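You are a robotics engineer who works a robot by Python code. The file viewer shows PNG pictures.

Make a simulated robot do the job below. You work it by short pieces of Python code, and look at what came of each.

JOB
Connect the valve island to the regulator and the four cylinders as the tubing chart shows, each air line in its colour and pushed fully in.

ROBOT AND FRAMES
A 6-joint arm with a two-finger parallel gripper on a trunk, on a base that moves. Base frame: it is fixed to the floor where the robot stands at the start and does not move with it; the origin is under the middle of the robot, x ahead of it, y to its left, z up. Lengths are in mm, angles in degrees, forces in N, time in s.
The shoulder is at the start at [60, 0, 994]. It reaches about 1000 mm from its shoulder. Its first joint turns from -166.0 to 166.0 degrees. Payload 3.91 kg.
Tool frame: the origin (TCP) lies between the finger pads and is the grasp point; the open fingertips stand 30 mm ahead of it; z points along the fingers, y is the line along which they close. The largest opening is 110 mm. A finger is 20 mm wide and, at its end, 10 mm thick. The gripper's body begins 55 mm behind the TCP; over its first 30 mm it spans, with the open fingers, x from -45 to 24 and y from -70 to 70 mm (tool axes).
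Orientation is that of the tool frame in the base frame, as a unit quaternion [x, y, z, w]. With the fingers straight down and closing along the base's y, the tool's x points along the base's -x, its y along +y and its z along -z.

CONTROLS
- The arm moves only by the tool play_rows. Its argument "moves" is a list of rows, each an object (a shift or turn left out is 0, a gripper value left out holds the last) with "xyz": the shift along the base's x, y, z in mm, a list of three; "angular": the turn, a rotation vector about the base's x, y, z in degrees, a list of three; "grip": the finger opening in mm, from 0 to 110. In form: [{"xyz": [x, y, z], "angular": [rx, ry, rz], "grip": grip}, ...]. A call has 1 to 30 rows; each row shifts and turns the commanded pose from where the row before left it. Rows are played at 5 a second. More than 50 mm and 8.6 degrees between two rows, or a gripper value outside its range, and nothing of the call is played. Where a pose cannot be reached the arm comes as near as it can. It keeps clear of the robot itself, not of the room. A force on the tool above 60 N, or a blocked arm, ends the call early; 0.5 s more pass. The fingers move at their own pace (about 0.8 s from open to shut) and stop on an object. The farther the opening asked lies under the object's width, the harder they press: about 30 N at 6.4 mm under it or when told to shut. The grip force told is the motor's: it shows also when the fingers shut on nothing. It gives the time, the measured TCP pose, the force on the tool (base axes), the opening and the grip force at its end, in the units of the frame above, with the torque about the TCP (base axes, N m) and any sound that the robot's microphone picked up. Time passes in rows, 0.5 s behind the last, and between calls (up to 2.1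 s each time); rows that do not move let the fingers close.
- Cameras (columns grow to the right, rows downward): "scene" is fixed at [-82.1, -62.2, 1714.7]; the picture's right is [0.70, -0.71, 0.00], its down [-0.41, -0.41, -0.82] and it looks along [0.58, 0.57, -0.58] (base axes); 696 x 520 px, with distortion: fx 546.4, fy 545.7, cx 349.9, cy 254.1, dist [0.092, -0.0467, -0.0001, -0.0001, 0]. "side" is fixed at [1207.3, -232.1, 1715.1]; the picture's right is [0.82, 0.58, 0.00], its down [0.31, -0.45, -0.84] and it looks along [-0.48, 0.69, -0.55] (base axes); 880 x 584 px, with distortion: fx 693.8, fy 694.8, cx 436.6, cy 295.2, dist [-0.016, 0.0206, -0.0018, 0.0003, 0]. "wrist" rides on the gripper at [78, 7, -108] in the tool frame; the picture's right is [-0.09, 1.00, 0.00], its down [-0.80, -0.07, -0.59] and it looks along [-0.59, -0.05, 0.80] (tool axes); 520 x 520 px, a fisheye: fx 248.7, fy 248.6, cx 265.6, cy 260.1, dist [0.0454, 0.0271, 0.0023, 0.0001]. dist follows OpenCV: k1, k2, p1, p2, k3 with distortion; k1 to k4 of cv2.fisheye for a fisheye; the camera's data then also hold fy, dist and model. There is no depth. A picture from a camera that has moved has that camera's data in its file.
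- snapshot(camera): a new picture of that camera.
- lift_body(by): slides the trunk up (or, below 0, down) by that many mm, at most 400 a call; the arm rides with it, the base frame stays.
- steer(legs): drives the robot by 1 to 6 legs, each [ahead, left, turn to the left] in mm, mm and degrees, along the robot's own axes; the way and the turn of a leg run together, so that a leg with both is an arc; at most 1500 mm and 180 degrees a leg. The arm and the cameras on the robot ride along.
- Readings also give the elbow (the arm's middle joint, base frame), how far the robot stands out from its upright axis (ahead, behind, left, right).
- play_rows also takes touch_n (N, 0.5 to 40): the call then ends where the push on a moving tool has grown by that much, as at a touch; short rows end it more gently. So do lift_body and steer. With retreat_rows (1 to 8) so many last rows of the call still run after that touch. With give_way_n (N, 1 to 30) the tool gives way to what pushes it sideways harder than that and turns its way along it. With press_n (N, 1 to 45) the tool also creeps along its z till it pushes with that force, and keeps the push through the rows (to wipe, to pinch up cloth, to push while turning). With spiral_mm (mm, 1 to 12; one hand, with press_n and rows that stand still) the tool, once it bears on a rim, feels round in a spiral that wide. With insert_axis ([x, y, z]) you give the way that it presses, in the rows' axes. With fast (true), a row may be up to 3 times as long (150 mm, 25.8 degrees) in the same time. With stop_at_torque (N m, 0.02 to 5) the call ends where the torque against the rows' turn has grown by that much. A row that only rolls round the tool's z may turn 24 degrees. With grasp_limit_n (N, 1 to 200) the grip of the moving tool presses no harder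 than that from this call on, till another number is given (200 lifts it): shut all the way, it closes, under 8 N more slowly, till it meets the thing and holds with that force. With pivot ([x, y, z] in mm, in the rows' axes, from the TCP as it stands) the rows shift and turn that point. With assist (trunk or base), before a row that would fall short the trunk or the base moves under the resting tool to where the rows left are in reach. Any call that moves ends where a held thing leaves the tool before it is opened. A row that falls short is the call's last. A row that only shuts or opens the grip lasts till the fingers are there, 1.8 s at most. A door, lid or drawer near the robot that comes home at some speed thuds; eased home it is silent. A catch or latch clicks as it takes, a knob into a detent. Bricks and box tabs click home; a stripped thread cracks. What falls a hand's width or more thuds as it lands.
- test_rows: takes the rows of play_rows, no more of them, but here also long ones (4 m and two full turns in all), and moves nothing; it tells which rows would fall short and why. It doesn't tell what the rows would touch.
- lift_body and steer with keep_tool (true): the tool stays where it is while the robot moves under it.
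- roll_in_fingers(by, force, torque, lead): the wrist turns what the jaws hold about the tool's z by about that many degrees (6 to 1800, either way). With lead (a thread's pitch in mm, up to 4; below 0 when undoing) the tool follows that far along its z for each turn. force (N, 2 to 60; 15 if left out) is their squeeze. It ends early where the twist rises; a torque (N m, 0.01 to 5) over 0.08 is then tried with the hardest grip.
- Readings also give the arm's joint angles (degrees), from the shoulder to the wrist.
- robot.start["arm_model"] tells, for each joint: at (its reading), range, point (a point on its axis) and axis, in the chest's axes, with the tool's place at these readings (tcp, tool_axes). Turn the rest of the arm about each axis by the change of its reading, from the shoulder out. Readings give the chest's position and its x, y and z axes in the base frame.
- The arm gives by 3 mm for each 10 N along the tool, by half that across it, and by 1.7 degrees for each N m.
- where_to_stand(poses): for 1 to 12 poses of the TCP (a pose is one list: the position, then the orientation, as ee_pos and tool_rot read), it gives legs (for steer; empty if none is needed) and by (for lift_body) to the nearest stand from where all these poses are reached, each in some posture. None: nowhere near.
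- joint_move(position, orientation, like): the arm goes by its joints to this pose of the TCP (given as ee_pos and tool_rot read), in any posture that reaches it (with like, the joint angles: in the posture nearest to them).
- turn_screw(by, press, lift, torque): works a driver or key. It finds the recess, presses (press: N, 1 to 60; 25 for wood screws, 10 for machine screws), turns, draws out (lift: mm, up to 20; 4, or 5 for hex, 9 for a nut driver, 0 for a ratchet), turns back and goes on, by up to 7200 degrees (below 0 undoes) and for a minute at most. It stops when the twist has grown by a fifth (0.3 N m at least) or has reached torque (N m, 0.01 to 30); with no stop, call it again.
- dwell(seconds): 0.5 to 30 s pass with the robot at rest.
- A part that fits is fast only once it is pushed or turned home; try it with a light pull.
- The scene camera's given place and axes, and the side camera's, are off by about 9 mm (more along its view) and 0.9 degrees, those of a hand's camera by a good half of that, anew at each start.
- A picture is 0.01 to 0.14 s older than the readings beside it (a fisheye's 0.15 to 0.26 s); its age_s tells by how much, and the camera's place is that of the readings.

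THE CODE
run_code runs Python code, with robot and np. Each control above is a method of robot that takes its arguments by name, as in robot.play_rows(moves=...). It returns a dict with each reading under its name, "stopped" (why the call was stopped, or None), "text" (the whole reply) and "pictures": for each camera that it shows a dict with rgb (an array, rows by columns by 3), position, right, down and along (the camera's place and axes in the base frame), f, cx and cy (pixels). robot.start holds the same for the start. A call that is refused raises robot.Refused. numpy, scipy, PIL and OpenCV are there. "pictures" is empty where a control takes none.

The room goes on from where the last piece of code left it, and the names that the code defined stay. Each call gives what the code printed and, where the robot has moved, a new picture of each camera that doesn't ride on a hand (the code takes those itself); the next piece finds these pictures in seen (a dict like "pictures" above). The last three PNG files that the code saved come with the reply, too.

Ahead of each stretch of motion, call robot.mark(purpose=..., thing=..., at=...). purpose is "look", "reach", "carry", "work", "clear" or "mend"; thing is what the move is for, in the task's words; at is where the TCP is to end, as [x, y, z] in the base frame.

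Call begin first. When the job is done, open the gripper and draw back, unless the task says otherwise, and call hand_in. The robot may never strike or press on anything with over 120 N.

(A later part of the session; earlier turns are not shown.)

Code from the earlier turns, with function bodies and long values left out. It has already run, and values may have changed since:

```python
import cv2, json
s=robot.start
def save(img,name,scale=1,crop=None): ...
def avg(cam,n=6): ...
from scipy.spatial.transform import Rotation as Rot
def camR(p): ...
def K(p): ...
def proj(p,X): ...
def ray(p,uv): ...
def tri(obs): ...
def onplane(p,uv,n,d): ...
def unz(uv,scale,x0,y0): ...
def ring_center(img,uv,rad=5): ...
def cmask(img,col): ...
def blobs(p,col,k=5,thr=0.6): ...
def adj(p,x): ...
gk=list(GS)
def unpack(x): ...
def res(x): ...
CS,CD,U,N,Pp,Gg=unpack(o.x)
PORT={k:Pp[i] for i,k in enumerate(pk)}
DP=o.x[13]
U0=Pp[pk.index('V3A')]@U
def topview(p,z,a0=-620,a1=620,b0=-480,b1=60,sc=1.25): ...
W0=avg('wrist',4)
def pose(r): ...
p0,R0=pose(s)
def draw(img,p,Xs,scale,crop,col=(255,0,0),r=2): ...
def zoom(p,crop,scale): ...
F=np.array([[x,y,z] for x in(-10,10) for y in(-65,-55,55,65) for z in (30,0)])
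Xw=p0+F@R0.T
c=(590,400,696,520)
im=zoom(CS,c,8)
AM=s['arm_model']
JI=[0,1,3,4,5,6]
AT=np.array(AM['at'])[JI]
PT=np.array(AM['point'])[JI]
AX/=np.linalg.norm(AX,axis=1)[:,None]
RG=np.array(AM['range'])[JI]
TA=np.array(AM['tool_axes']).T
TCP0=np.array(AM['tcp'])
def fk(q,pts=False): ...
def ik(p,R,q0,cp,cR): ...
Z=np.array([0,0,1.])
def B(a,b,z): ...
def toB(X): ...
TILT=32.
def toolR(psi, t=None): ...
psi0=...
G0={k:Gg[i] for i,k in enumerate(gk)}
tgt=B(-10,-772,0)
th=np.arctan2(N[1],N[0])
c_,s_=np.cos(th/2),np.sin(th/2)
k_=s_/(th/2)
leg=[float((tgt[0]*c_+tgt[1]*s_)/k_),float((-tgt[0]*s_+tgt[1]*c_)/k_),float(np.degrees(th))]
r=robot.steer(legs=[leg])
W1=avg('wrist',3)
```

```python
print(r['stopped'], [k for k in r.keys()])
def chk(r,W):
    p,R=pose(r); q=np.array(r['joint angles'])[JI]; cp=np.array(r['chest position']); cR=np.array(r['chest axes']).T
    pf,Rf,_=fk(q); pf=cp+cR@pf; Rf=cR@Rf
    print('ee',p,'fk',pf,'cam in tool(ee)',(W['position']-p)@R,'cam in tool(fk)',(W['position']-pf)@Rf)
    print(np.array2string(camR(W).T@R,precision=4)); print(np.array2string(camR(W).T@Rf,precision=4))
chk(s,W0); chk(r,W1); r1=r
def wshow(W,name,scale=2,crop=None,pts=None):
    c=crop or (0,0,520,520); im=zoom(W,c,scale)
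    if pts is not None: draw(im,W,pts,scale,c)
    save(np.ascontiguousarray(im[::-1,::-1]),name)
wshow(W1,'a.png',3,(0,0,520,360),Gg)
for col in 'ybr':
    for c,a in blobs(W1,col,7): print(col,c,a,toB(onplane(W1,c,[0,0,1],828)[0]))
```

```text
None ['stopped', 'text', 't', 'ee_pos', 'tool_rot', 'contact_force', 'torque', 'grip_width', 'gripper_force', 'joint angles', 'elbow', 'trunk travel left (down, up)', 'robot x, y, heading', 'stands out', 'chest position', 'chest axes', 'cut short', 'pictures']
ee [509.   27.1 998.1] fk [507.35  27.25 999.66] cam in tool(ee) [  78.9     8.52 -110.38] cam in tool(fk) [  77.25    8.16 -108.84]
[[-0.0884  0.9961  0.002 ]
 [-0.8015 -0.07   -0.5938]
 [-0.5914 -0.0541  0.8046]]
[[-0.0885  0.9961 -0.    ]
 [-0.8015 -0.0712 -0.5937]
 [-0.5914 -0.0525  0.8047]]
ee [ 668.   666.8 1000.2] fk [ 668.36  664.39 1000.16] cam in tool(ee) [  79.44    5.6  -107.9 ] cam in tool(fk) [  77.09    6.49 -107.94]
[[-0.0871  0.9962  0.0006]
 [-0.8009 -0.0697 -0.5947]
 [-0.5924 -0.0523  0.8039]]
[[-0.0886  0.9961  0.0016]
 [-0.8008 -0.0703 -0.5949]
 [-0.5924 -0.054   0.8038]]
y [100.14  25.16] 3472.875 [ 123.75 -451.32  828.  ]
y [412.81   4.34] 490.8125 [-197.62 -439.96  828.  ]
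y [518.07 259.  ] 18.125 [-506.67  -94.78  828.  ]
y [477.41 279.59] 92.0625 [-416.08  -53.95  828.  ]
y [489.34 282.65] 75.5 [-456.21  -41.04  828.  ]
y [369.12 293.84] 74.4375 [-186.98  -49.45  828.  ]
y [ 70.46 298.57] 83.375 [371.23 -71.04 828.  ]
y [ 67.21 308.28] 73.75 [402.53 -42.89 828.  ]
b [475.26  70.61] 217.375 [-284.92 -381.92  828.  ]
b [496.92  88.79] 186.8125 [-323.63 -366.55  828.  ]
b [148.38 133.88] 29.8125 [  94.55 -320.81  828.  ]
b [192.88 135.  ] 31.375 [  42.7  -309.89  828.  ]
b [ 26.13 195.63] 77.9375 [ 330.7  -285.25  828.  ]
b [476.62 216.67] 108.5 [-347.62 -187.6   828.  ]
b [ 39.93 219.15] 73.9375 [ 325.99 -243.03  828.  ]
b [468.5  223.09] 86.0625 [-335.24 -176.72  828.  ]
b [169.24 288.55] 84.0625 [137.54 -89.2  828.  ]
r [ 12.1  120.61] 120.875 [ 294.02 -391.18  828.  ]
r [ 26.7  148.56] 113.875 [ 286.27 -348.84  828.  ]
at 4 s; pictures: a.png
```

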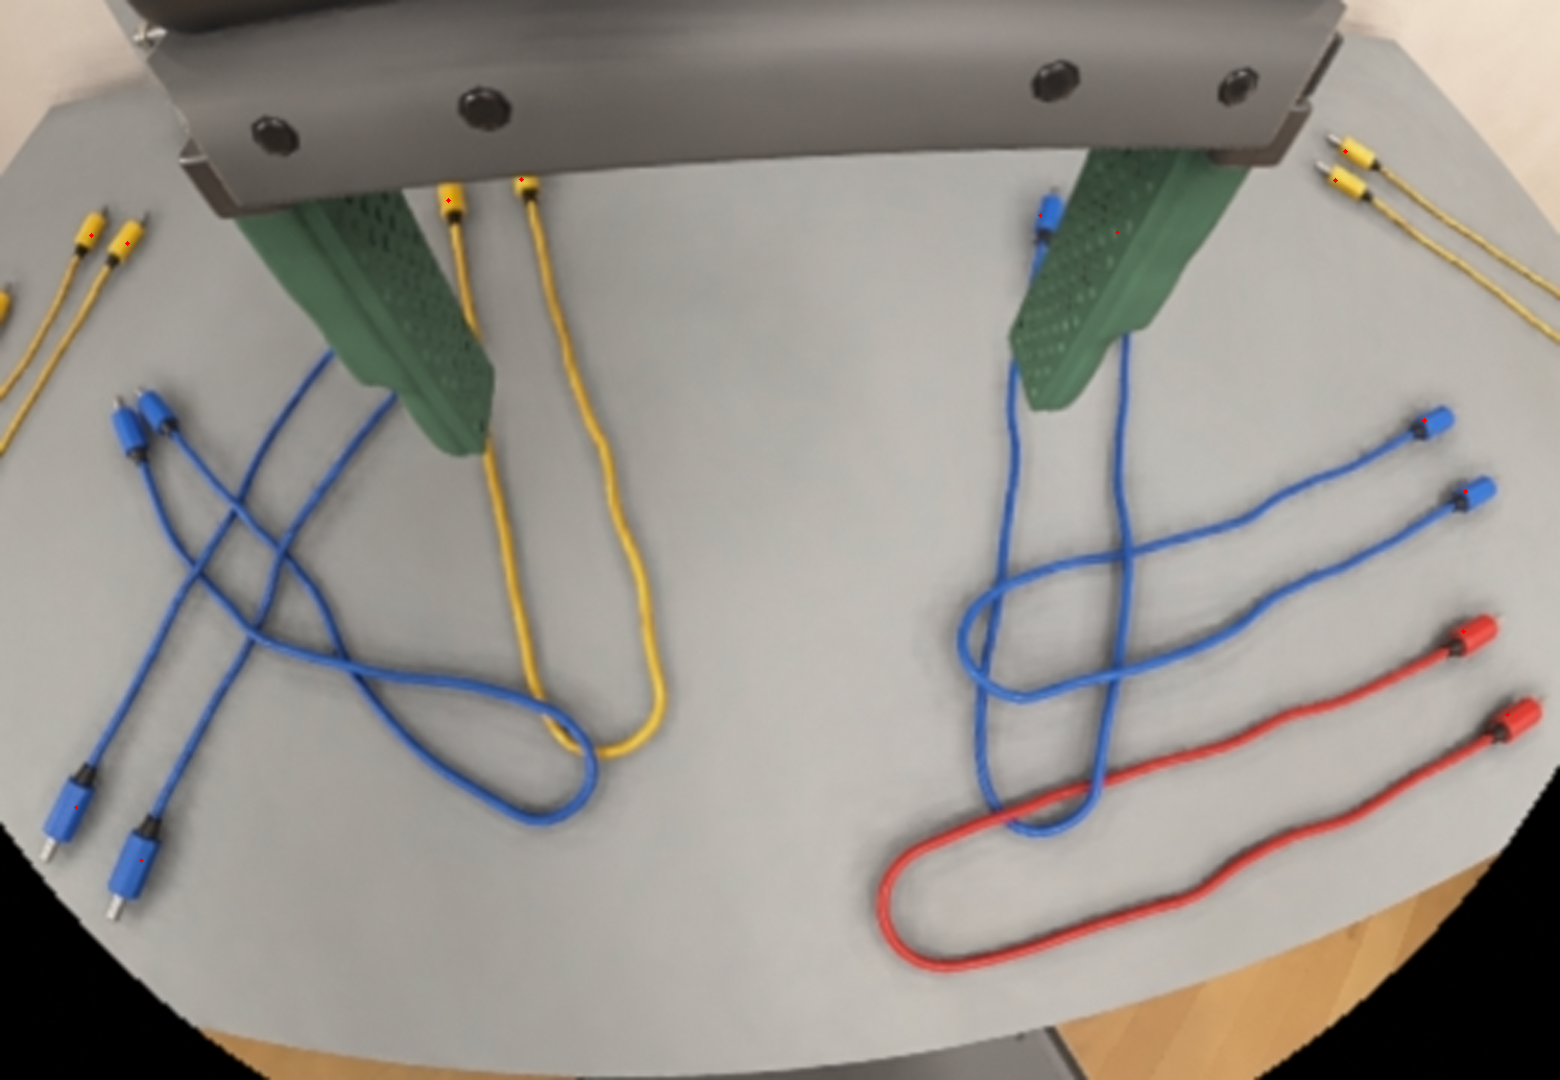

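```python
from scipy.spatial.transform import Slerp
from scipy.interpolate import CubicSpline, PchipInterpolator
RM=np.diag([-1.,1,-1]).T@camR(W0)     # camera axes in the tool frame (as given)
TM=np.array([78.,7,-108])
def toolpose(W):
    R=camR(W)@RM.T; return W['position']-R@TM,R
def now():
    return toolpose(robot.snapshot(camera='wrist')['pictures']['wrist'])
VIEWS={}
def look(name,n=3):
    W=avg('wrist',n); W['grip']=LAST['grip_width']; VIEWS[name]=W; return W
LAST=r1; W0['grip']=W1['grip']=109.9; VIEWS['start']=W0; VIEWS['stand']=W1
def brief(r):
    print('t',r['t'],'stopped',r['stopped'],'F(a,b,z)',np.array([np.dot(r['contact_force'],U),np.dot(r['contact_force'],N),r['contact_force'][2]]),'T',r['torque'],'grip',r['grip_width'],r['gripper_force'],'q',np.array(r['joint angles'])[JI].round())
    for k in r:
        if k not in ('stopped','text','t','ee_pos','tool_rot','contact_force','torque','grip_width','gripper_force','joint angles','elbow','trunk travel left (down, up)','robot x, y, heading','stands out','chest position','chest axes','pictures'): print('   ',k,':',r[k])
def path_rows(p0,R0,pts,R1,g0=None,g1=None,step=38.,astep=7.,rspan=(0,1),gspan=(0,0.7),nmin=2,via_R=None):
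    """smooth rows through the points pts, eased at both ends"""
    P=np.array([p0]+list(pts)); d=np.r_[0,np.cumsum(np.maximum(np.linalg.norm(np.diff(P,axis=0),axis=1),1e-3)**0.75)]; d/=d[-1]
    cs=PchipInterpolator(d,P,axis=0) if len(P)>2 else (lambda u:P[0]+np.outer(u,P[1]-P[0]))
    uu=np.linspace(0,1,400); Q=cs(uu); L=np.r_[0,np.cumsum(np.linalg.norm(np.diff(Q,axis=0),axis=1))]
    Rs=[R0]+(via_R or [])+[R1]; an=np.r_[0,np.cumsum([max(Rot.from_matrix(b@a.T).magnitude(),1e-6) for a,b in zip(Rs[:-1],Rs[1:])])]
    sl=Slerp(an/an[-1],Rot.from_matrix(np.array(Rs)))
    for n in range(nmin,80):
        w=np.array([min(1,(i+.6)/2.2,(n-1-i+.6)/2.6) for i in range(n)]); e=np.r_[0,np.cumsum(w)]/w.sum()
        X=np.array([np.interp(e*L[-1],L,Q[:,k]) for k in range(3)]).T if L[-1]>1e-6 else np.tile(P[0],(n+1,1))
        fr=np.clip((e-rspan[0])/(rspan[1]-rspan[0]),0,1); RR=sl(fr)
        dx=np.diff(X,axis=0); da=np.degrees((RR[1:]*RR[:-1].inv()).as_rotvec())
        if np.linalg.norm(dx,axis=1).max()<=step and np.linalg.norm(da,axis=1).max()<=astep: break
    rows=[]
    for i in range(n):
        row={'xyz':[float(v) for v in dx[i]],'angular':[float(v) for v in da[i]]}
        if g1 is not None and e[i+1]>=gspan[0]: row['grip']=float(g1)
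        rows.append(row)
    return rows
def play(rows,**kw):
    global LAST
    for i in range(0,len(rows),30):
        LAST=robot.play_rows(moves=rows[i:i+30],**kw)
        if LAST['stopped']: break
    brief(LAST); return LAST
def mark(purpose,thing,at): robot.mark(purpose=purpose,thing=thing,at=[float(v) for v in at])
def head(psi): ps=np.radians(psi); return np.cos(ps)*N-np.sin(ps)*U
LOW=np.array([10.,0,30])
ZT=821.
def grasp_tcp(G,psi,clear=1.5,back=7.):
    R=toolR(psi); L=np.array([G[0],G[1],ZT+clear])-back*head(psi); return L-R@LOW,R
pg,Rg=grasp_tcp(G0['Y3b'],12); pre=pg+45*Z-25*head(12)
mark('reach','yellow air line, first end',pg)
LAST=robot.lift_body(by=-70); brief(LAST); W=look('low'); p,R=toolpose(W); print(toB(p)); chk(LAST,W)
rows=path_rows(p,R,[pre],Rg,g1=36); print(len(rows)); print(robot.test_rows(moves=rows)['text'])
play(rows); W=look('pre1'); p,R=toolpose(W); print(toB(p),toB(pre),np.degrees(Rot.from_matrix(R@Rg.T).as_rotvec())); chk(LAST,W)
wshow(VIEWS['low'],'a.png',2); wshow(W,'b.png',3,(0,0,520,360),np.r_[Gg,Pp])
```

```text
t 5.4 stopped None F(a,b,z) [0.84 0.51 0.1 ] T [-0.01, -0.01, 0.01] grip 109.9 0.0 q [-12.  25.  90.   0.  65.  12.]
[ -34.   -259.1   930.65]
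ee [669.4 665.8 930.1] fk [669.91 665.7  929.84] cam in tool(ee) [  76.86    7.45 -108.41] cam in tool(fk) [  76.66    8.22 -108.76]
[[-0.0868  0.9962 -0.0002]
 [-0.8005 -0.0699 -0.5952]
 [-0.593  -0.0515  0.8036]]
[[-0.0881  0.9961  0.0014]
 [-0.8013 -0.0701 -0.5942]
 [-0.5918 -0.0535  0.8043]]
8
every row is in reach
t 8.1 stopped None F(a,b,z) [-1.16  0.35 -0.3 ] T [0.01, -0.03, 0.0] grip 36.3 0.2 q [-19.  40.  80.  -7.  29.  12.]
    joints allow a turn about the tool's z of : [160.0, -180.0]
[-140.08  -80.72  897.87] [-139.23  -79.33  898.24] [-0.18  0.24  0.19]
ee [587.5 858.6 896.5] fk [588.03 857.09 897.28] cam in tool(ee) [  77.75    7.27 -109.61] cam in tool(fk) [  77.01    7.8  -108.02]
[[-0.0873  0.9962 -0.0018]
 [-0.8023 -0.0714 -0.5927]
 [-0.5906 -0.0503  0.8054]]
[[-0.0873  0.9962 -0.0008]
 [-0.8014 -0.0707 -0.5939]
 [-0.5917 -0.0513  0.8046]]
at 8 s; pictures: scene, side, a.png, b.png
```

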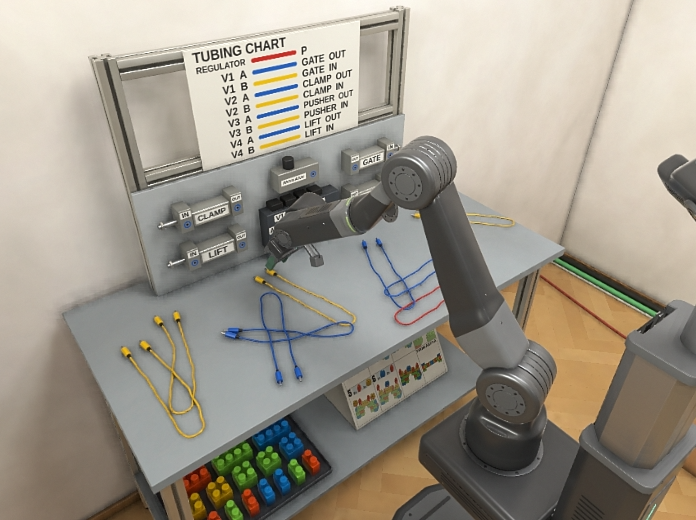

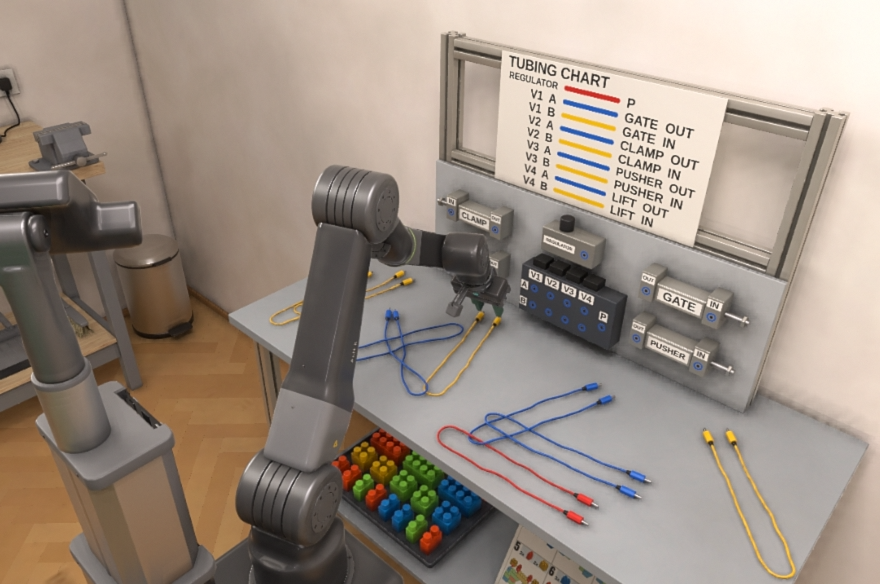

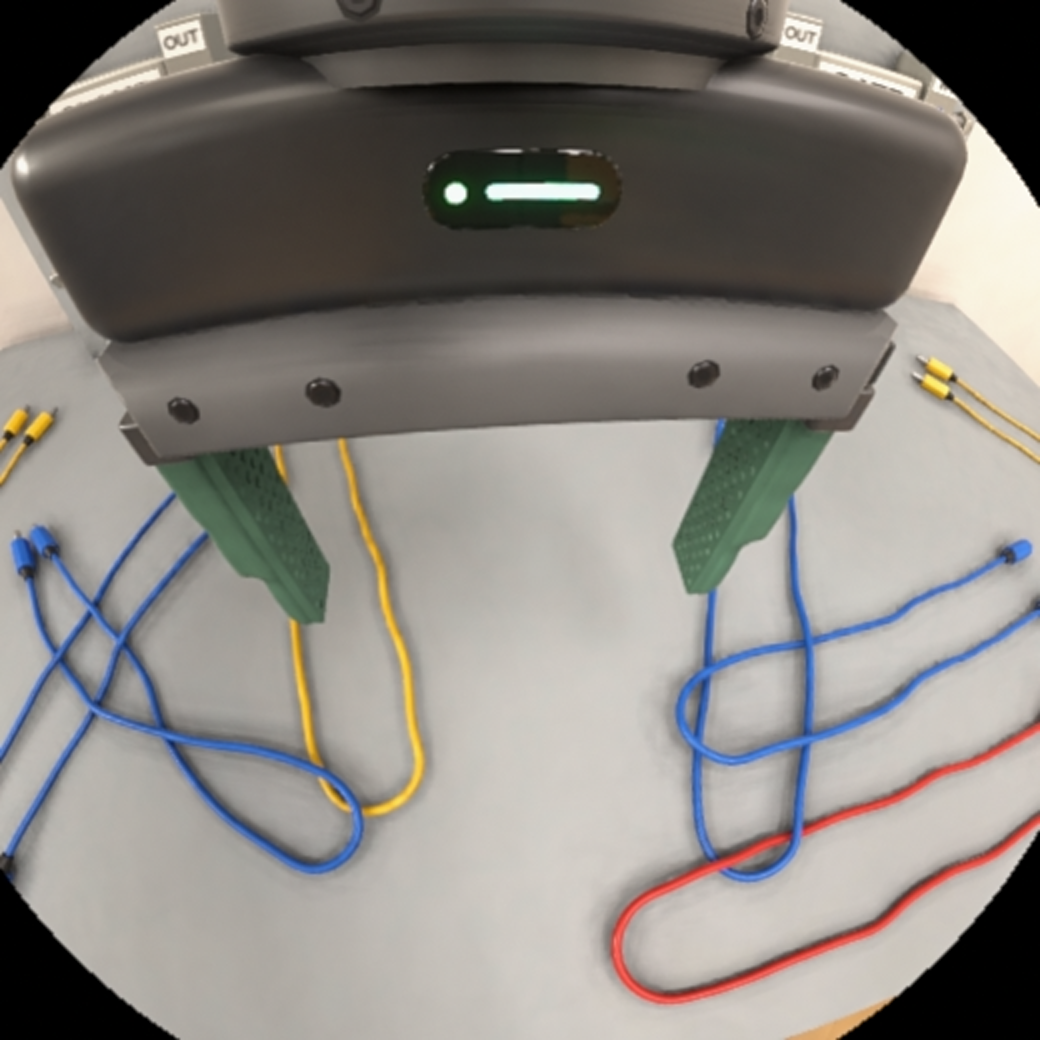

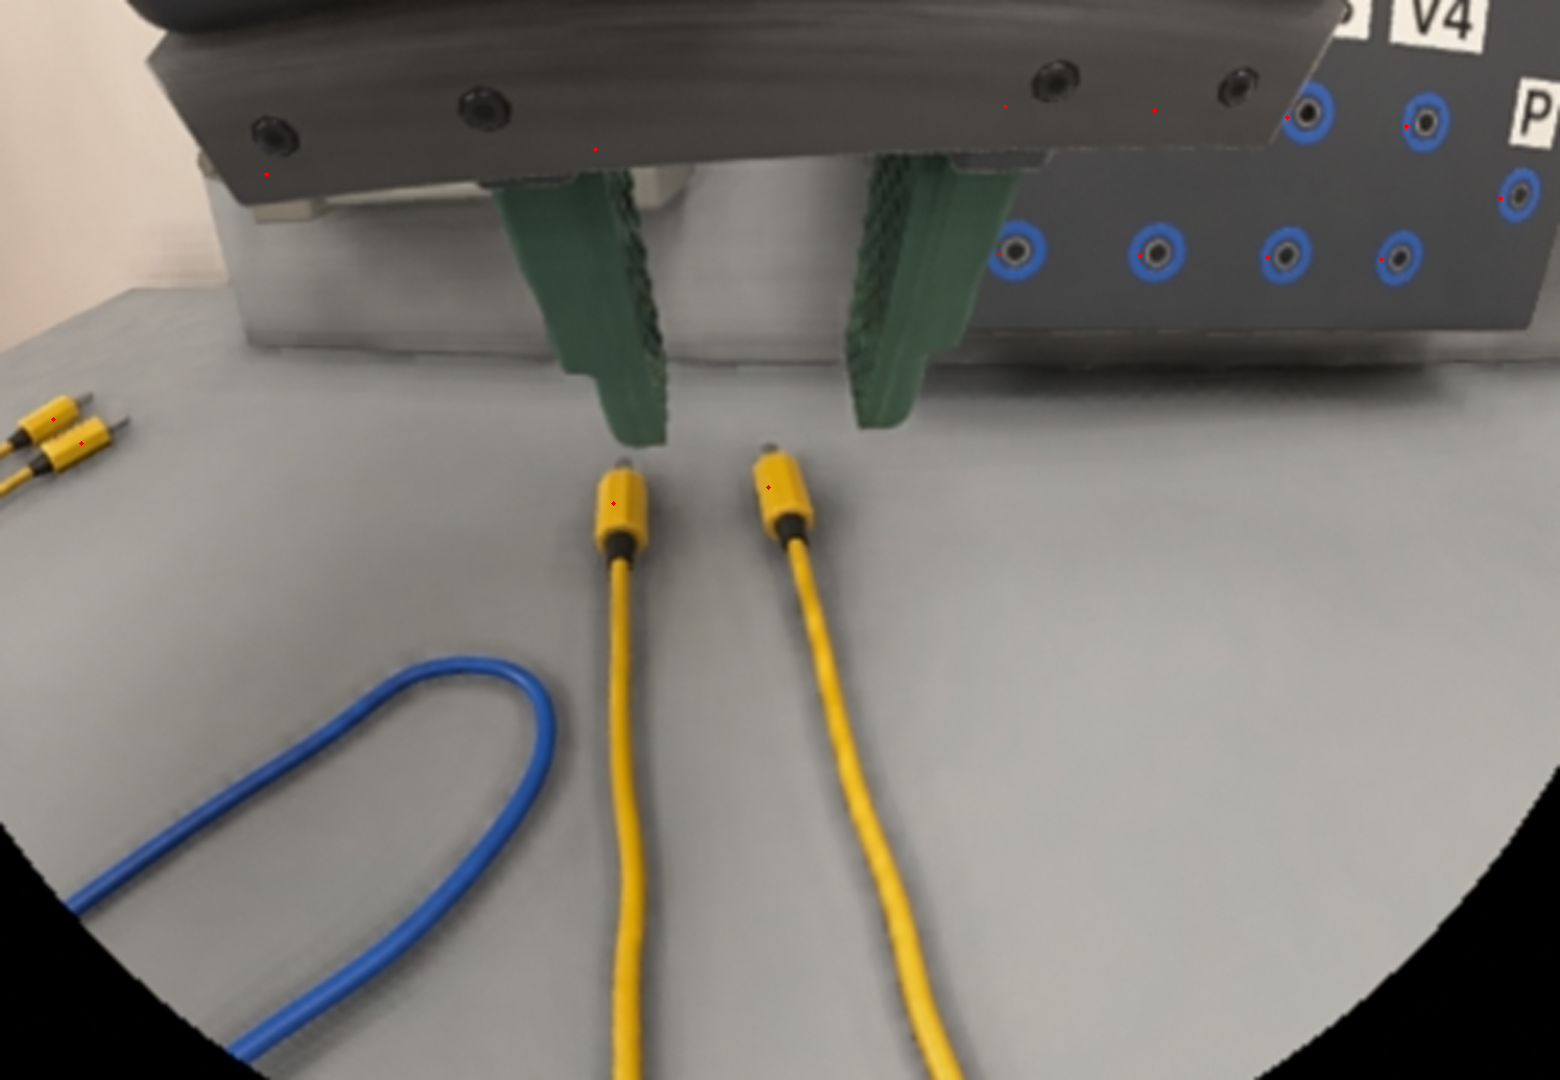

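```python
def grid(W,crop,scale,name=None,stepg=10,pts=None,rot=False):
    im=zoom(W,crop,scale).copy(); x0,y0,x1,y1=crop
    if pts is not None: draw(im,W,pts,scale,crop)
    if rot: im=np.ascontiguousarray(im[::-1,::-1])
    H,Wd=im.shape[:2]
    for x in range((x0//stepg+1)*stepg,x1,stepg):
        X=int((x-x0+.5)*scale-.5); X=Wd-1-X if rot else X
        cv2.line(im,(X,0),(X,8),(255,0,0),1); cv2.putText(im,str(x),(X-12,20),0,0.4,(255,0,0),1)
    for y in range((y0//stepg+1)*stepg,y1,stepg):
        Y=int((y-y0+.5)*scale-.5); Y=H-1-Y if rot else Y
        cv2.line(im,(0,Y),(8,Y),(255,0,0),1); cv2.putText(im,str(y),(10,Y+4),0,0.4,(255,0,0),1)
    if name: save(im,name)
    return im
W=VIEWS['pre1']=avg('wrist',8); W['grip']=36.3
grid(W,(200,165,345,275),10,'a.png')
save(np.hstack([grid(VIEWS['low'],(130,210,200,280),10),grid(VIEWS['low'],(340,195,410,265),10)]),'b.png')
grid(W,(0,255,200,340),8,'c.png')
```

```text
at 8 s; pictures: a.png, b.png, c.png
```

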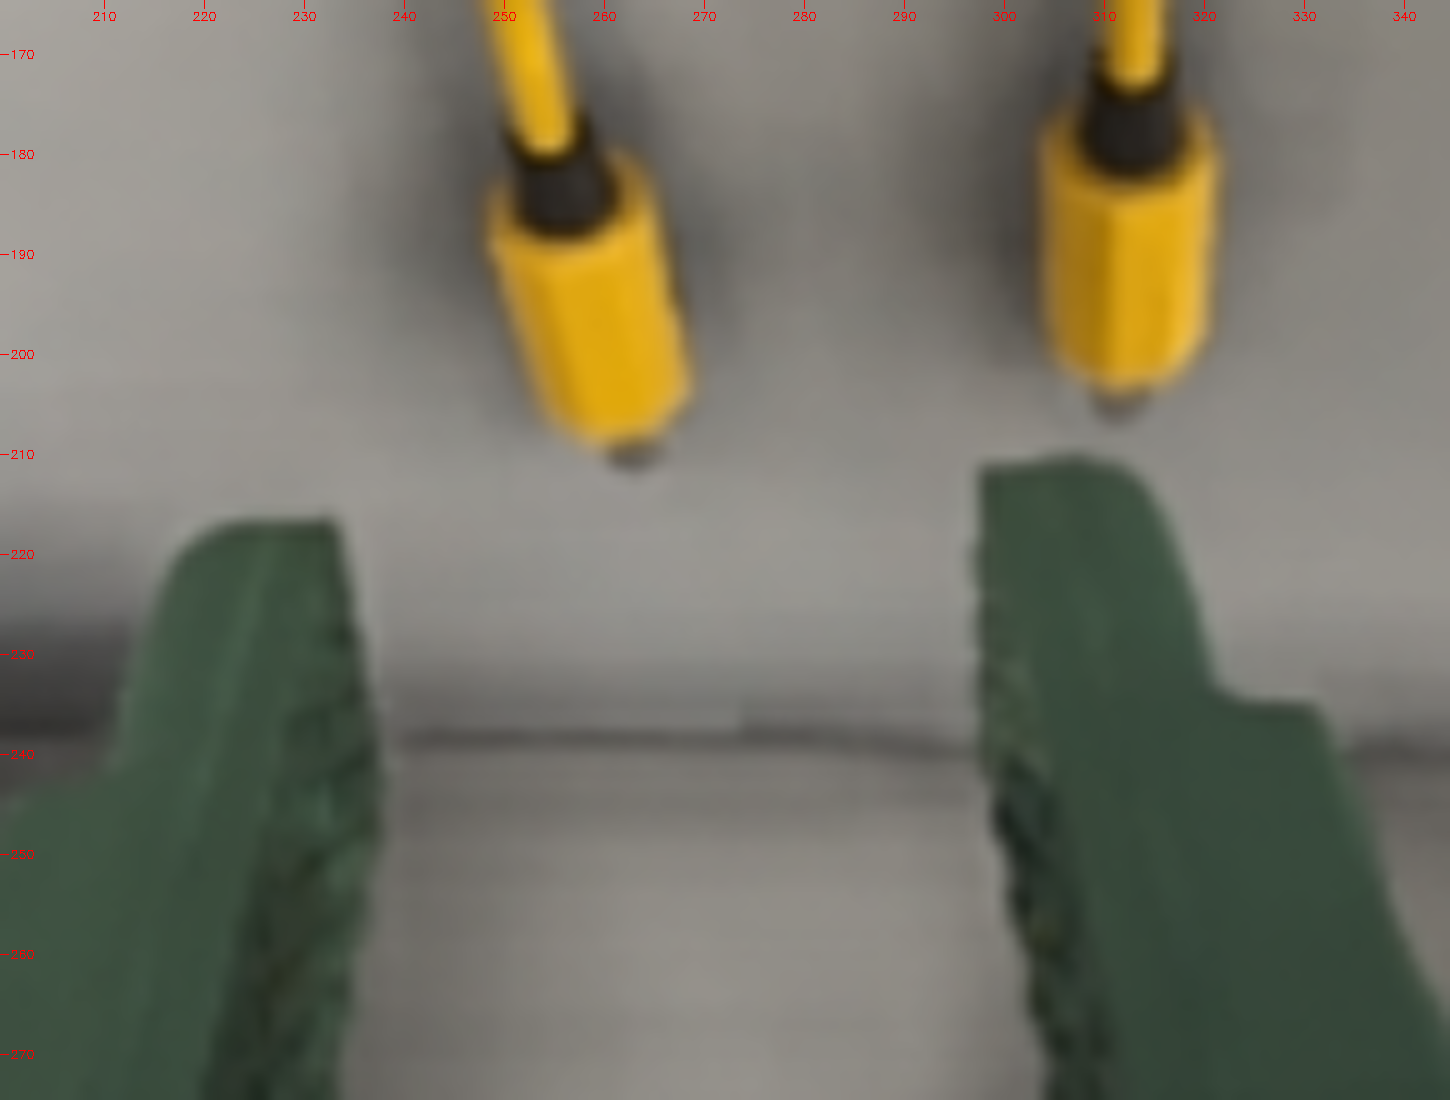

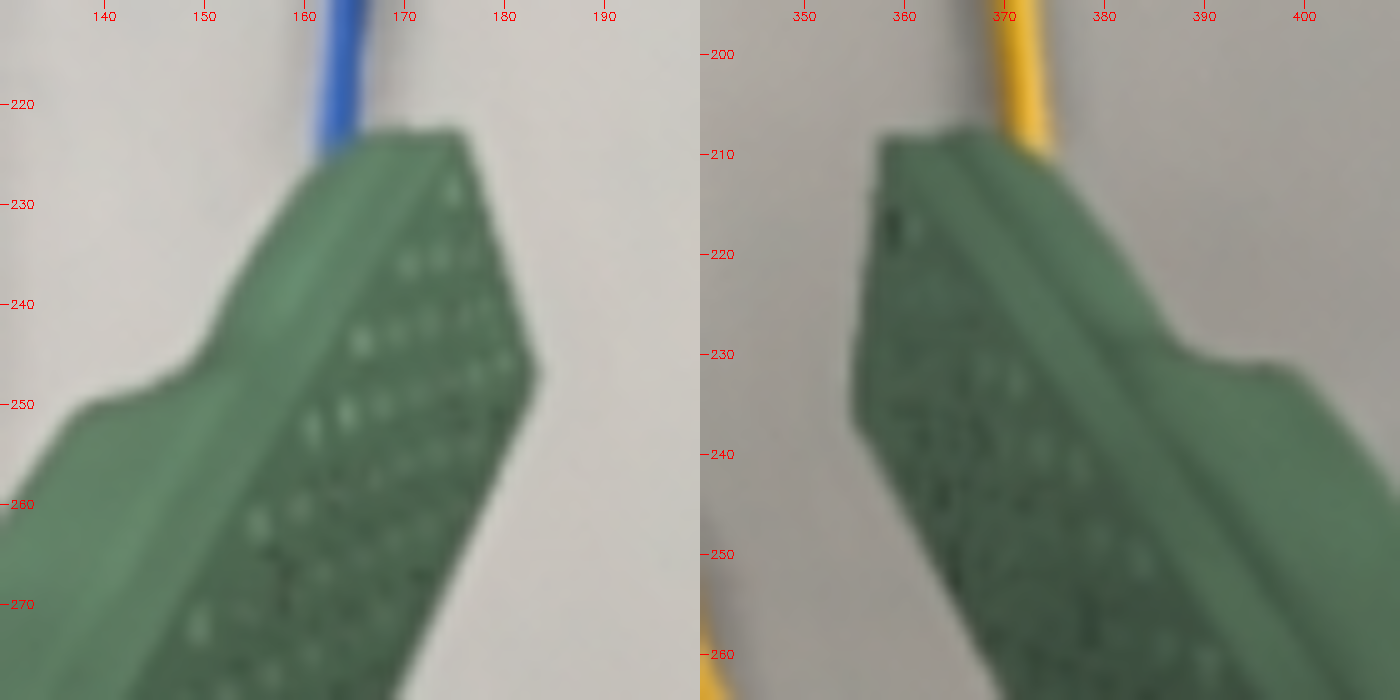

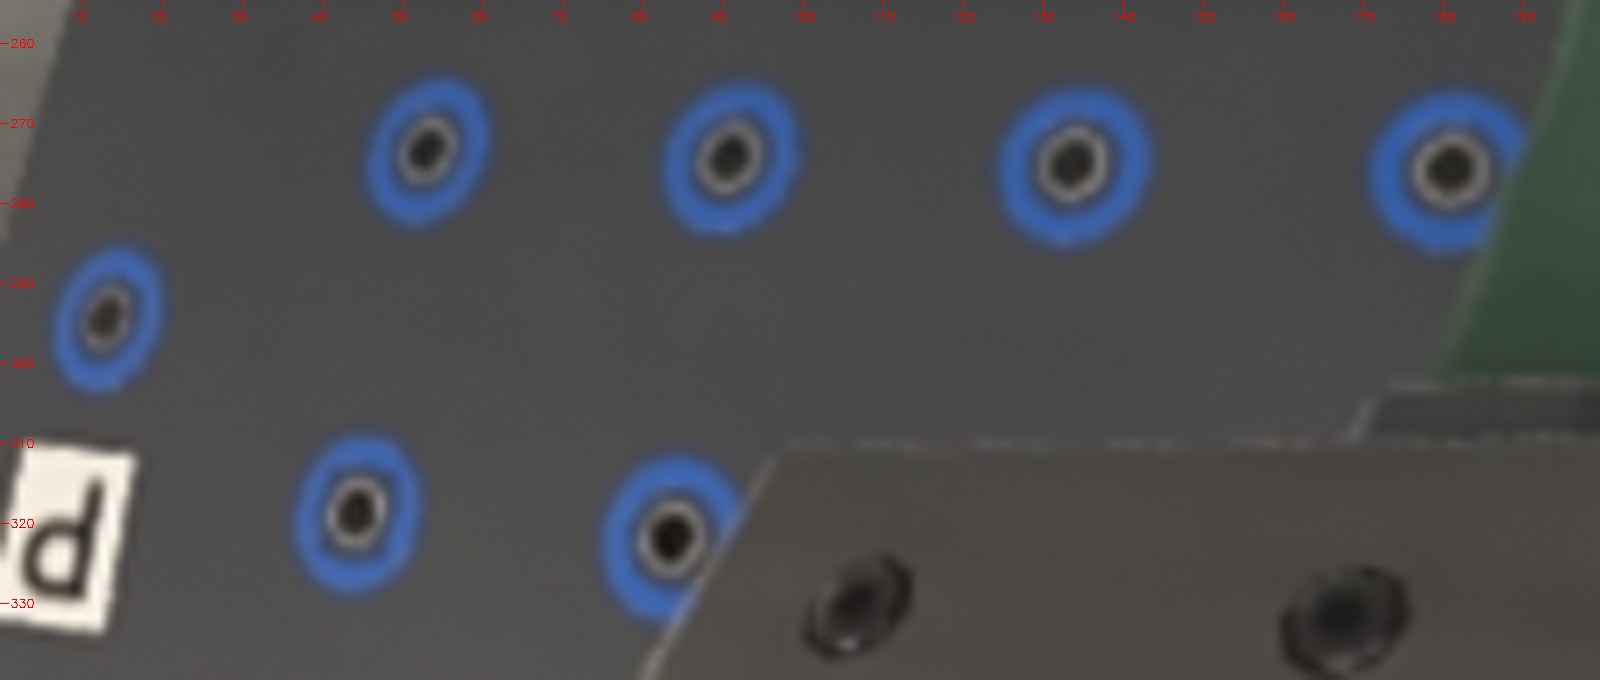

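```python
def chroma(img,col):
    im=img.astype(np.float32); r,g,b=im[...,0],im[...,1],im[...,2]
    if col=='y': return (np.minimum(r,g*1.3)-b)/(r+25)*1.15
    if col=='b': return (b-r)/(b+25)*1.45
    if col=='r': return (r-np.maximum(g,b))/(r+25)*1.45
def plug_pts(G,psi,rb,L,pitch=0,n=16):
    f=head(psi)*np.cos(np.radians(pitch))+Z*np.sin(np.radians(pitch)); l=np.cross(Z,head(psi)); v=np.cross(f,l); t=np.arange(n)*2*np.pi/n
    c=rb*(np.outer(np.cos(t),l)+np.outer(np.sin(t),v)); return np.r_[G+c+f*L/2,G+c-f*L/2]
DIRS=np.c_[np.cos(np.arange(24)*np.pi/12),np.sin(np.arange(24)*np.pi/12)]
def plug_contour(p,G,psi,col,thr=0.45,up=6,margin=6,openmm=6.5):
    uv=proj(p,plug_pts(G,psi,7,26)); c=proj(p,G)[0]
    H,Wd=p['rgb'].shape[:2]
    x0,y0=np.floor(uv.min(0)-margin).astype(int); x1,y1=np.ceil(uv.max(0)+margin).astype(int)
    x0=max(x0,0);y0=max(y0,0);x1=min(x1,Wd);y1=min(y1,H)
    if x1-x0<5 or y1-y0<5: return None
    m=cv2.resize(chroma(p['rgb'][y0:y1,x0:x1],col),None,fx=up,fy=up,interpolation=cv2.INTER_CUBIC)
    bw=(m>thr).astype(np.uint8)
    pxmm=p['f']/np.linalg.norm(G-p['position']); k=int(openmm*pxmm*up)|1
    core=cv2.morphologyEx(bw,cv2.MORPH_OPEN,cv2.getStructuringElement(cv2.MORPH_ELLIPSE,(k,k)))
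    n,lab,st,cen=cv2.connectedComponentsWithStats(core)
    if n<2: return None
    cc=(c-[x0,y0]+.5)*up-.5; i=1+np.argmin(np.linalg.norm(cen[1:]-cc,axis=1))
    k2=int(3*pxmm*up*2)|1
    reg=cv2.dilate((lab==i).astype(np.uint8),cv2.getStructuringElement(cv2.MORPH_ELLIPSE,(k2,k2)))&bw
    n2,lab2=cv2.connectedComponents(reg); j=np.bincount(lab2[lab==i]).argmax()
    cs=cv2.findContours((lab2==j).astype(np.uint8),cv2.RETR_EXTERNAL,cv2.CHAIN_APPROX_NONE)[0]
    pts=max(cs,key=len)[:,0].astype(float); return (pts+.5)/up-.5+[x0,y0]
def support(pts): return (pts@DIRS.T).max(0)
def supw(p,G,psi):
    a=proj(p,[G,G-10*head(psi)]); d=a[1]-a[0]; d/=np.linalg.norm(d)
    behind=(p['position']-G)@head(psi)<0
    return np.where(DIRS@d>0.6,0.1 if behind else 0.5,1.0)
def hole_center(W,uv,rad):
    # centre of the blue ring from an ellipse through its outer edge
    m=chroma(W['rgb'],'b'); c=np.array(uv,float)
    from scipy.ndimage import map_coordinates
    for it in range(3):
        P=[]
        for t in np.arange(48)*np.pi/24:
            rr=np.arange(0.3*rad,1.6*rad,0.1); d=np.array([np.cos(t),np.sin(t)])
            v=map_coordinates(m,[c[1]+rr*d[1],c[0]+rr*d[0]],order=1); i=v.argmax()
            if v[i]<0.35: continue
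            th=(v[i]+max(v[i:].min(),0))/2; j=np.nonzero(v[i:]<th)[0]
            if len(j): P.append(c+rr[i+j[0]]*d)
        if len(P)<12: return None,0,None
        P=np.array(P,np.float32); e=cv2.fitEllipse(P); c=np.array(e[0])
    return c,len(P),e[1]
def dark_center(W,uv,rad):
    g=W['rgb'].astype(np.float32).mean(2); c=np.array(uv,float)
    for it in range(10):
        R_=int(rad+2); x0,y0=int(round(c[0]))-R_,int(round(c[1]))-R_
        sub=g[y0:y0+2*R_+1,x0:x0+2*R_+1]; yy,xx=np.mgrid[y0:y0+2*R_+1,x0:x0+2*R_+1]
        r_=np.hypot(xx-c[0],yy-c[1]); m=np.clip(rad+.5-r_,0,1); lo=sub[r_<rad].min(); hi=np.percentile(sub[r_<rad+1],80)
        w=np.clip((lo+hi)/2+5-sub,0,None)*m; c=np.array([(w*xx).sum(),(w*yy).sum()])/w.sum()
    return c
POBS={}
for k,uv in {'V1B':(181,275.5),'V2B':(134,275),'V3B':(91,274.5),'V4B':(53.3,273.3),'P':(13.3,294.3),'V4A':(44.6,318.5),'V3A':(83.8,321.7)}.items():
    d=dark_center(W,uv,3); print(k,d,hole_center(W,uv,10)); POBS[('pre1',k)]=d
PSI=dict(psi0); GP={k:G0[k].copy() for k in gk}
GP['B1a']=B(-346,-186,828); GP['B1b']=B(-334,-176,828); PSI['B1a']=40; PSI['B1b']=55
COL=lambda k:{'Y':'y','B':'b','R':'r'}[k[0]]
use={'stand':['Y2a','Y2b','Y4a','Y4b','B2a','B2b','B4a','B4b','Ra','Rb','B3a'],'low':['Y4a','Y4b','B4a','Y2b'],'pre1':['Y3a','Y3b','Y2a','Y2b']}
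GOBS={}; tiles=[]
for v,ks in list(use.items())+[('S',gk),('D',gk)]:
    p={'S':CS,'D':CD}.get(v) or VIEWS[v]
    for k in ks:
        c=plug_contour(p,GP[k],PSI[k],COL(k),thr=0.55 if v in 'SD' else 0.45)
        if c is None: print('none',v,k); continue
        GOBS[(v,k)]=(support(c),supw(p,GP[k],PSI[k]))
        m=c.mean(0).astype(int); q=dict(p); q['rgb']=cv2.copyMakeBorder(p['rgb'],30,30,30,30,cv2.BORDER_CONSTANT)
        t=zoom(q,(m[0]+10,m[1]+10,m[0]+50,m[1]+50),4).copy()
        cv2.polylines(t,[((c-[m[0]-20,m[1]-20]+.5)*4-.5).round().astype(np.int32)],True,(0,255,0),1); cv2.putText(t,v+k,(2,12),0,0.45,(255,0,0),1); tiles.append(t)
while len(tiles)%9: tiles.append(tiles[0]*0)
save(np.vstack([np.hstack(tiles[i:i+9]) for i in range(0,len(tiles),9)]),'a.png')
```

```text
V1B [180.94 275.67] (array([180.46, 275.73]), 44, (19.647764205932617, 21.725290298461914))
V2B [133.58 275.02] (array([133.79, 275.26]), 48, (19.34003448486328, 21.514951705932617))
V3B [ 90.75 274.12] (array([ 90.93, 274.36]), 48, (17.514204025268555, 20.86556625366211))
V4B [ 52.78 273.35] (array([ 53.07, 273.42]), 48, (15.713285446166992, 20.061553955078125))
P [ 12.74 294.32] (array([ 13.08, 294.38]), 48, (14.460333824157715, 19.52779197692871))
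V4A [ 44.1  318.57] (array([ 44.28, 318.74]), 48, (16.79265022277832, 21.025531768798828))
V3A [ 83.45 321.78] (array([ 83.31, 321.53]), 38, (17.7801570892334, 21.693708419799805))
at 8 s; pictures: a.png
```

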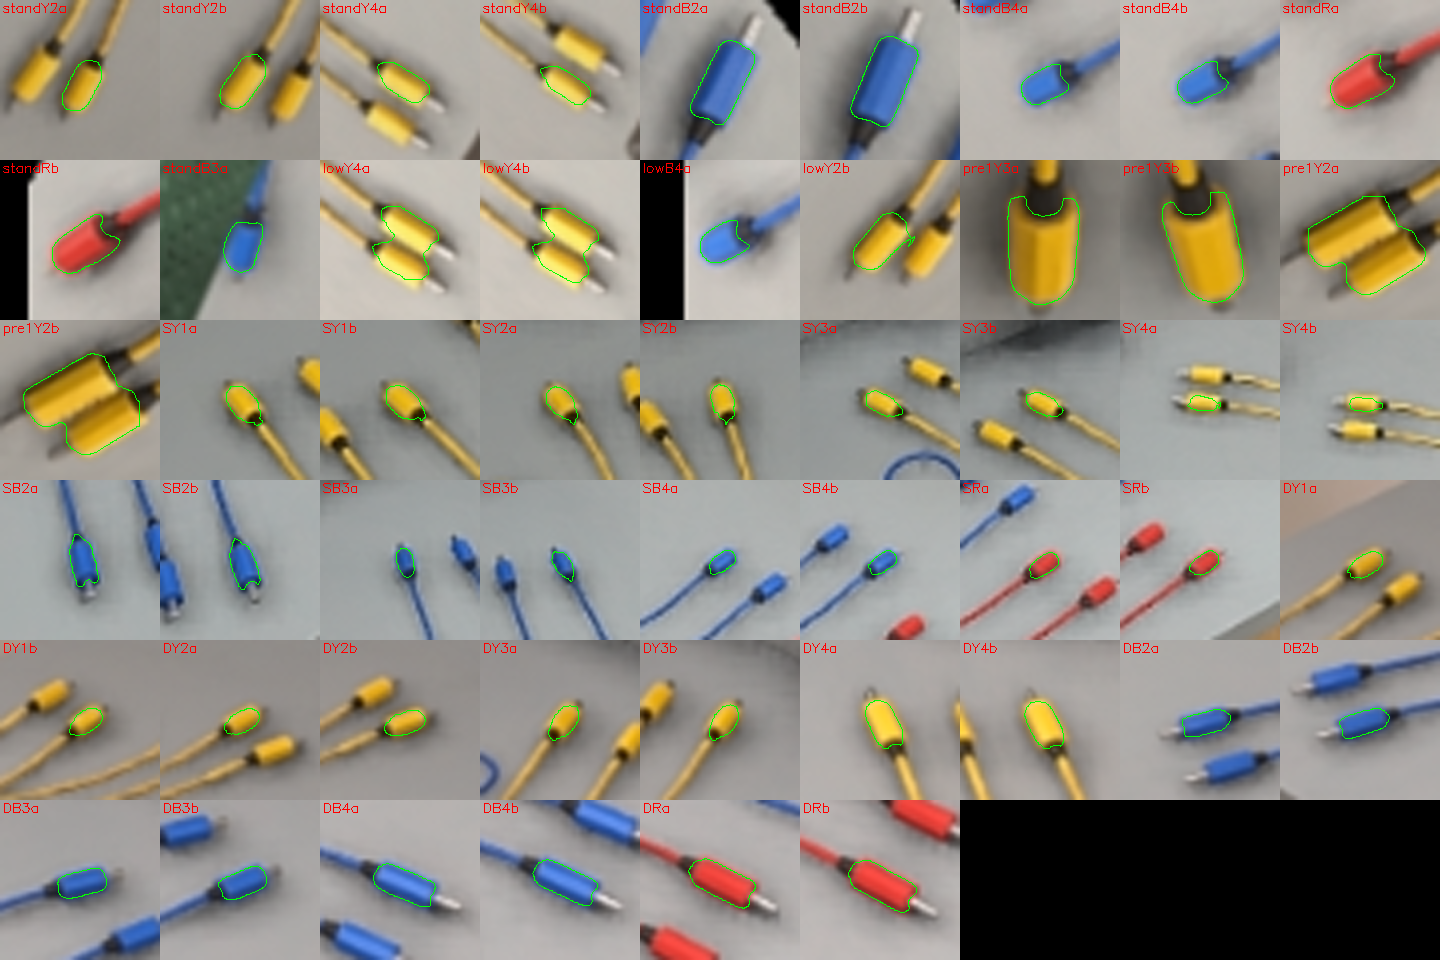

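```python
def cdiff(img,col):
    im=img.astype(np.float32); r,g,b=im[...,0],im[...,1],im[...,2]
    if col=='y': return (r+g)/2-b
    if col=='b': return b-(r*0.7+g*0.3)
    if col=='r': return r-(g+b)/2
def plug_contour(p,G,psi,col,frac=0.5,up=6,margin=6,openmm=6.5,pitch=0):
    uv=proj(p,plug_pts(G,psi,7,26,pitch)); c=proj(p,G)[0]
    H,Wd=p['rgb'].shape[:2]
    x0,y0=np.floor(uv.min(0)-margin).astype(int); x1,y1=np.ceil(uv.max(0)+margin).astype(int)
    x0=max(x0,0);y0=max(y0,0);x1=min(x1,Wd);y1=min(y1,H)
    if x1-x0<5 or y1-y0<5: return None
    m=cv2.resize(cdiff(p['rgb'][y0:y1,x0:x1],col),None,fx=up,fy=up,interpolation=cv2.INTER_CUBIC)
    bg=np.percentile(m,30); hi=np.percentile(m,99.5); fg=np.percentile(m[m>(bg+hi)/2],35)
    bw=(m>bg+frac*(fg-bg)).astype(np.uint8)
    pxmm=p['f']/np.linalg.norm(G-p['position']); k=int(openmm*pxmm*up)|1
    core=cv2.morphologyEx(bw,cv2.MORPH_OPEN,cv2.getStructuringElement(cv2.MORPH_ELLIPSE,(k,k)))
    n,lab,st,cen=cv2.connectedComponentsWithStats(core)
    if n<2: return None
    cc=(c-[x0,y0]+.5)*up-.5; i=1+np.argmin(np.linalg.norm(cen[1:]-cc,axis=1))
    k2=int(3*pxmm*up*2)|1
    reg=cv2.dilate((lab==i).astype(np.uint8),cv2.getStructuringElement(cv2.MORPH_ELLIPSE,(k2,k2)))&bw
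    n2,lab2=cv2.connectedComponents(reg); j=np.bincount(lab2[lab==i]).argmax()
    cs=cv2.findContours((lab2==j).astype(np.uint8),cv2.RETR_EXTERNAL,cv2.CHAIN_APPROX_NONE)[0]
    pts=max(cs,key=len)[:,0].astype(float); return (pts+.5)/up-.5+[x0,y0]
GOBS={}; tiles=[]
for v,ks in list(use.items())+[('S',gk),('D',gk)]:
    p={'S':CS,'D':CD}.get(v) or VIEWS[v]
    for k in ks:
        c=plug_contour(p,GP[k],PSI[k],COL(k),frac=0.62 if (v,k[:2])==('pre1','Y2') else 0.5)
        if c is None: print('none',v,k); continue
        GOBS[(v,k)]=(support(c),supw(p,GP[k],PSI[k]))
        m=c.mean(0).astype(int); q=dict(p); q['rgb']=cv2.copyMakeBorder(p['rgb'],30,30,30,30,cv2.BORDER_CONSTANT)
        t=zoom(q,(m[0]+10,m[1]+10,m[0]+50,m[1]+50),4).copy()
        cv2.polylines(t,[((c-[m[0]-20,m[1]-20]+.5)*4-.5).round().astype(np.int32)],True,(0,255,0),1); cv2.putText(t,v+k,(2,12),0,0.45,(255,0,0),1); tiles.append(t)
while len(tiles)%9: tiles.append(tiles[0]*0)
save(np.vstack([np.hstack(tiles[i:i+9]) for i in range(0,len(tiles),9)]),'a.png')
```

```text
at 8 s; pictures: a.png
```

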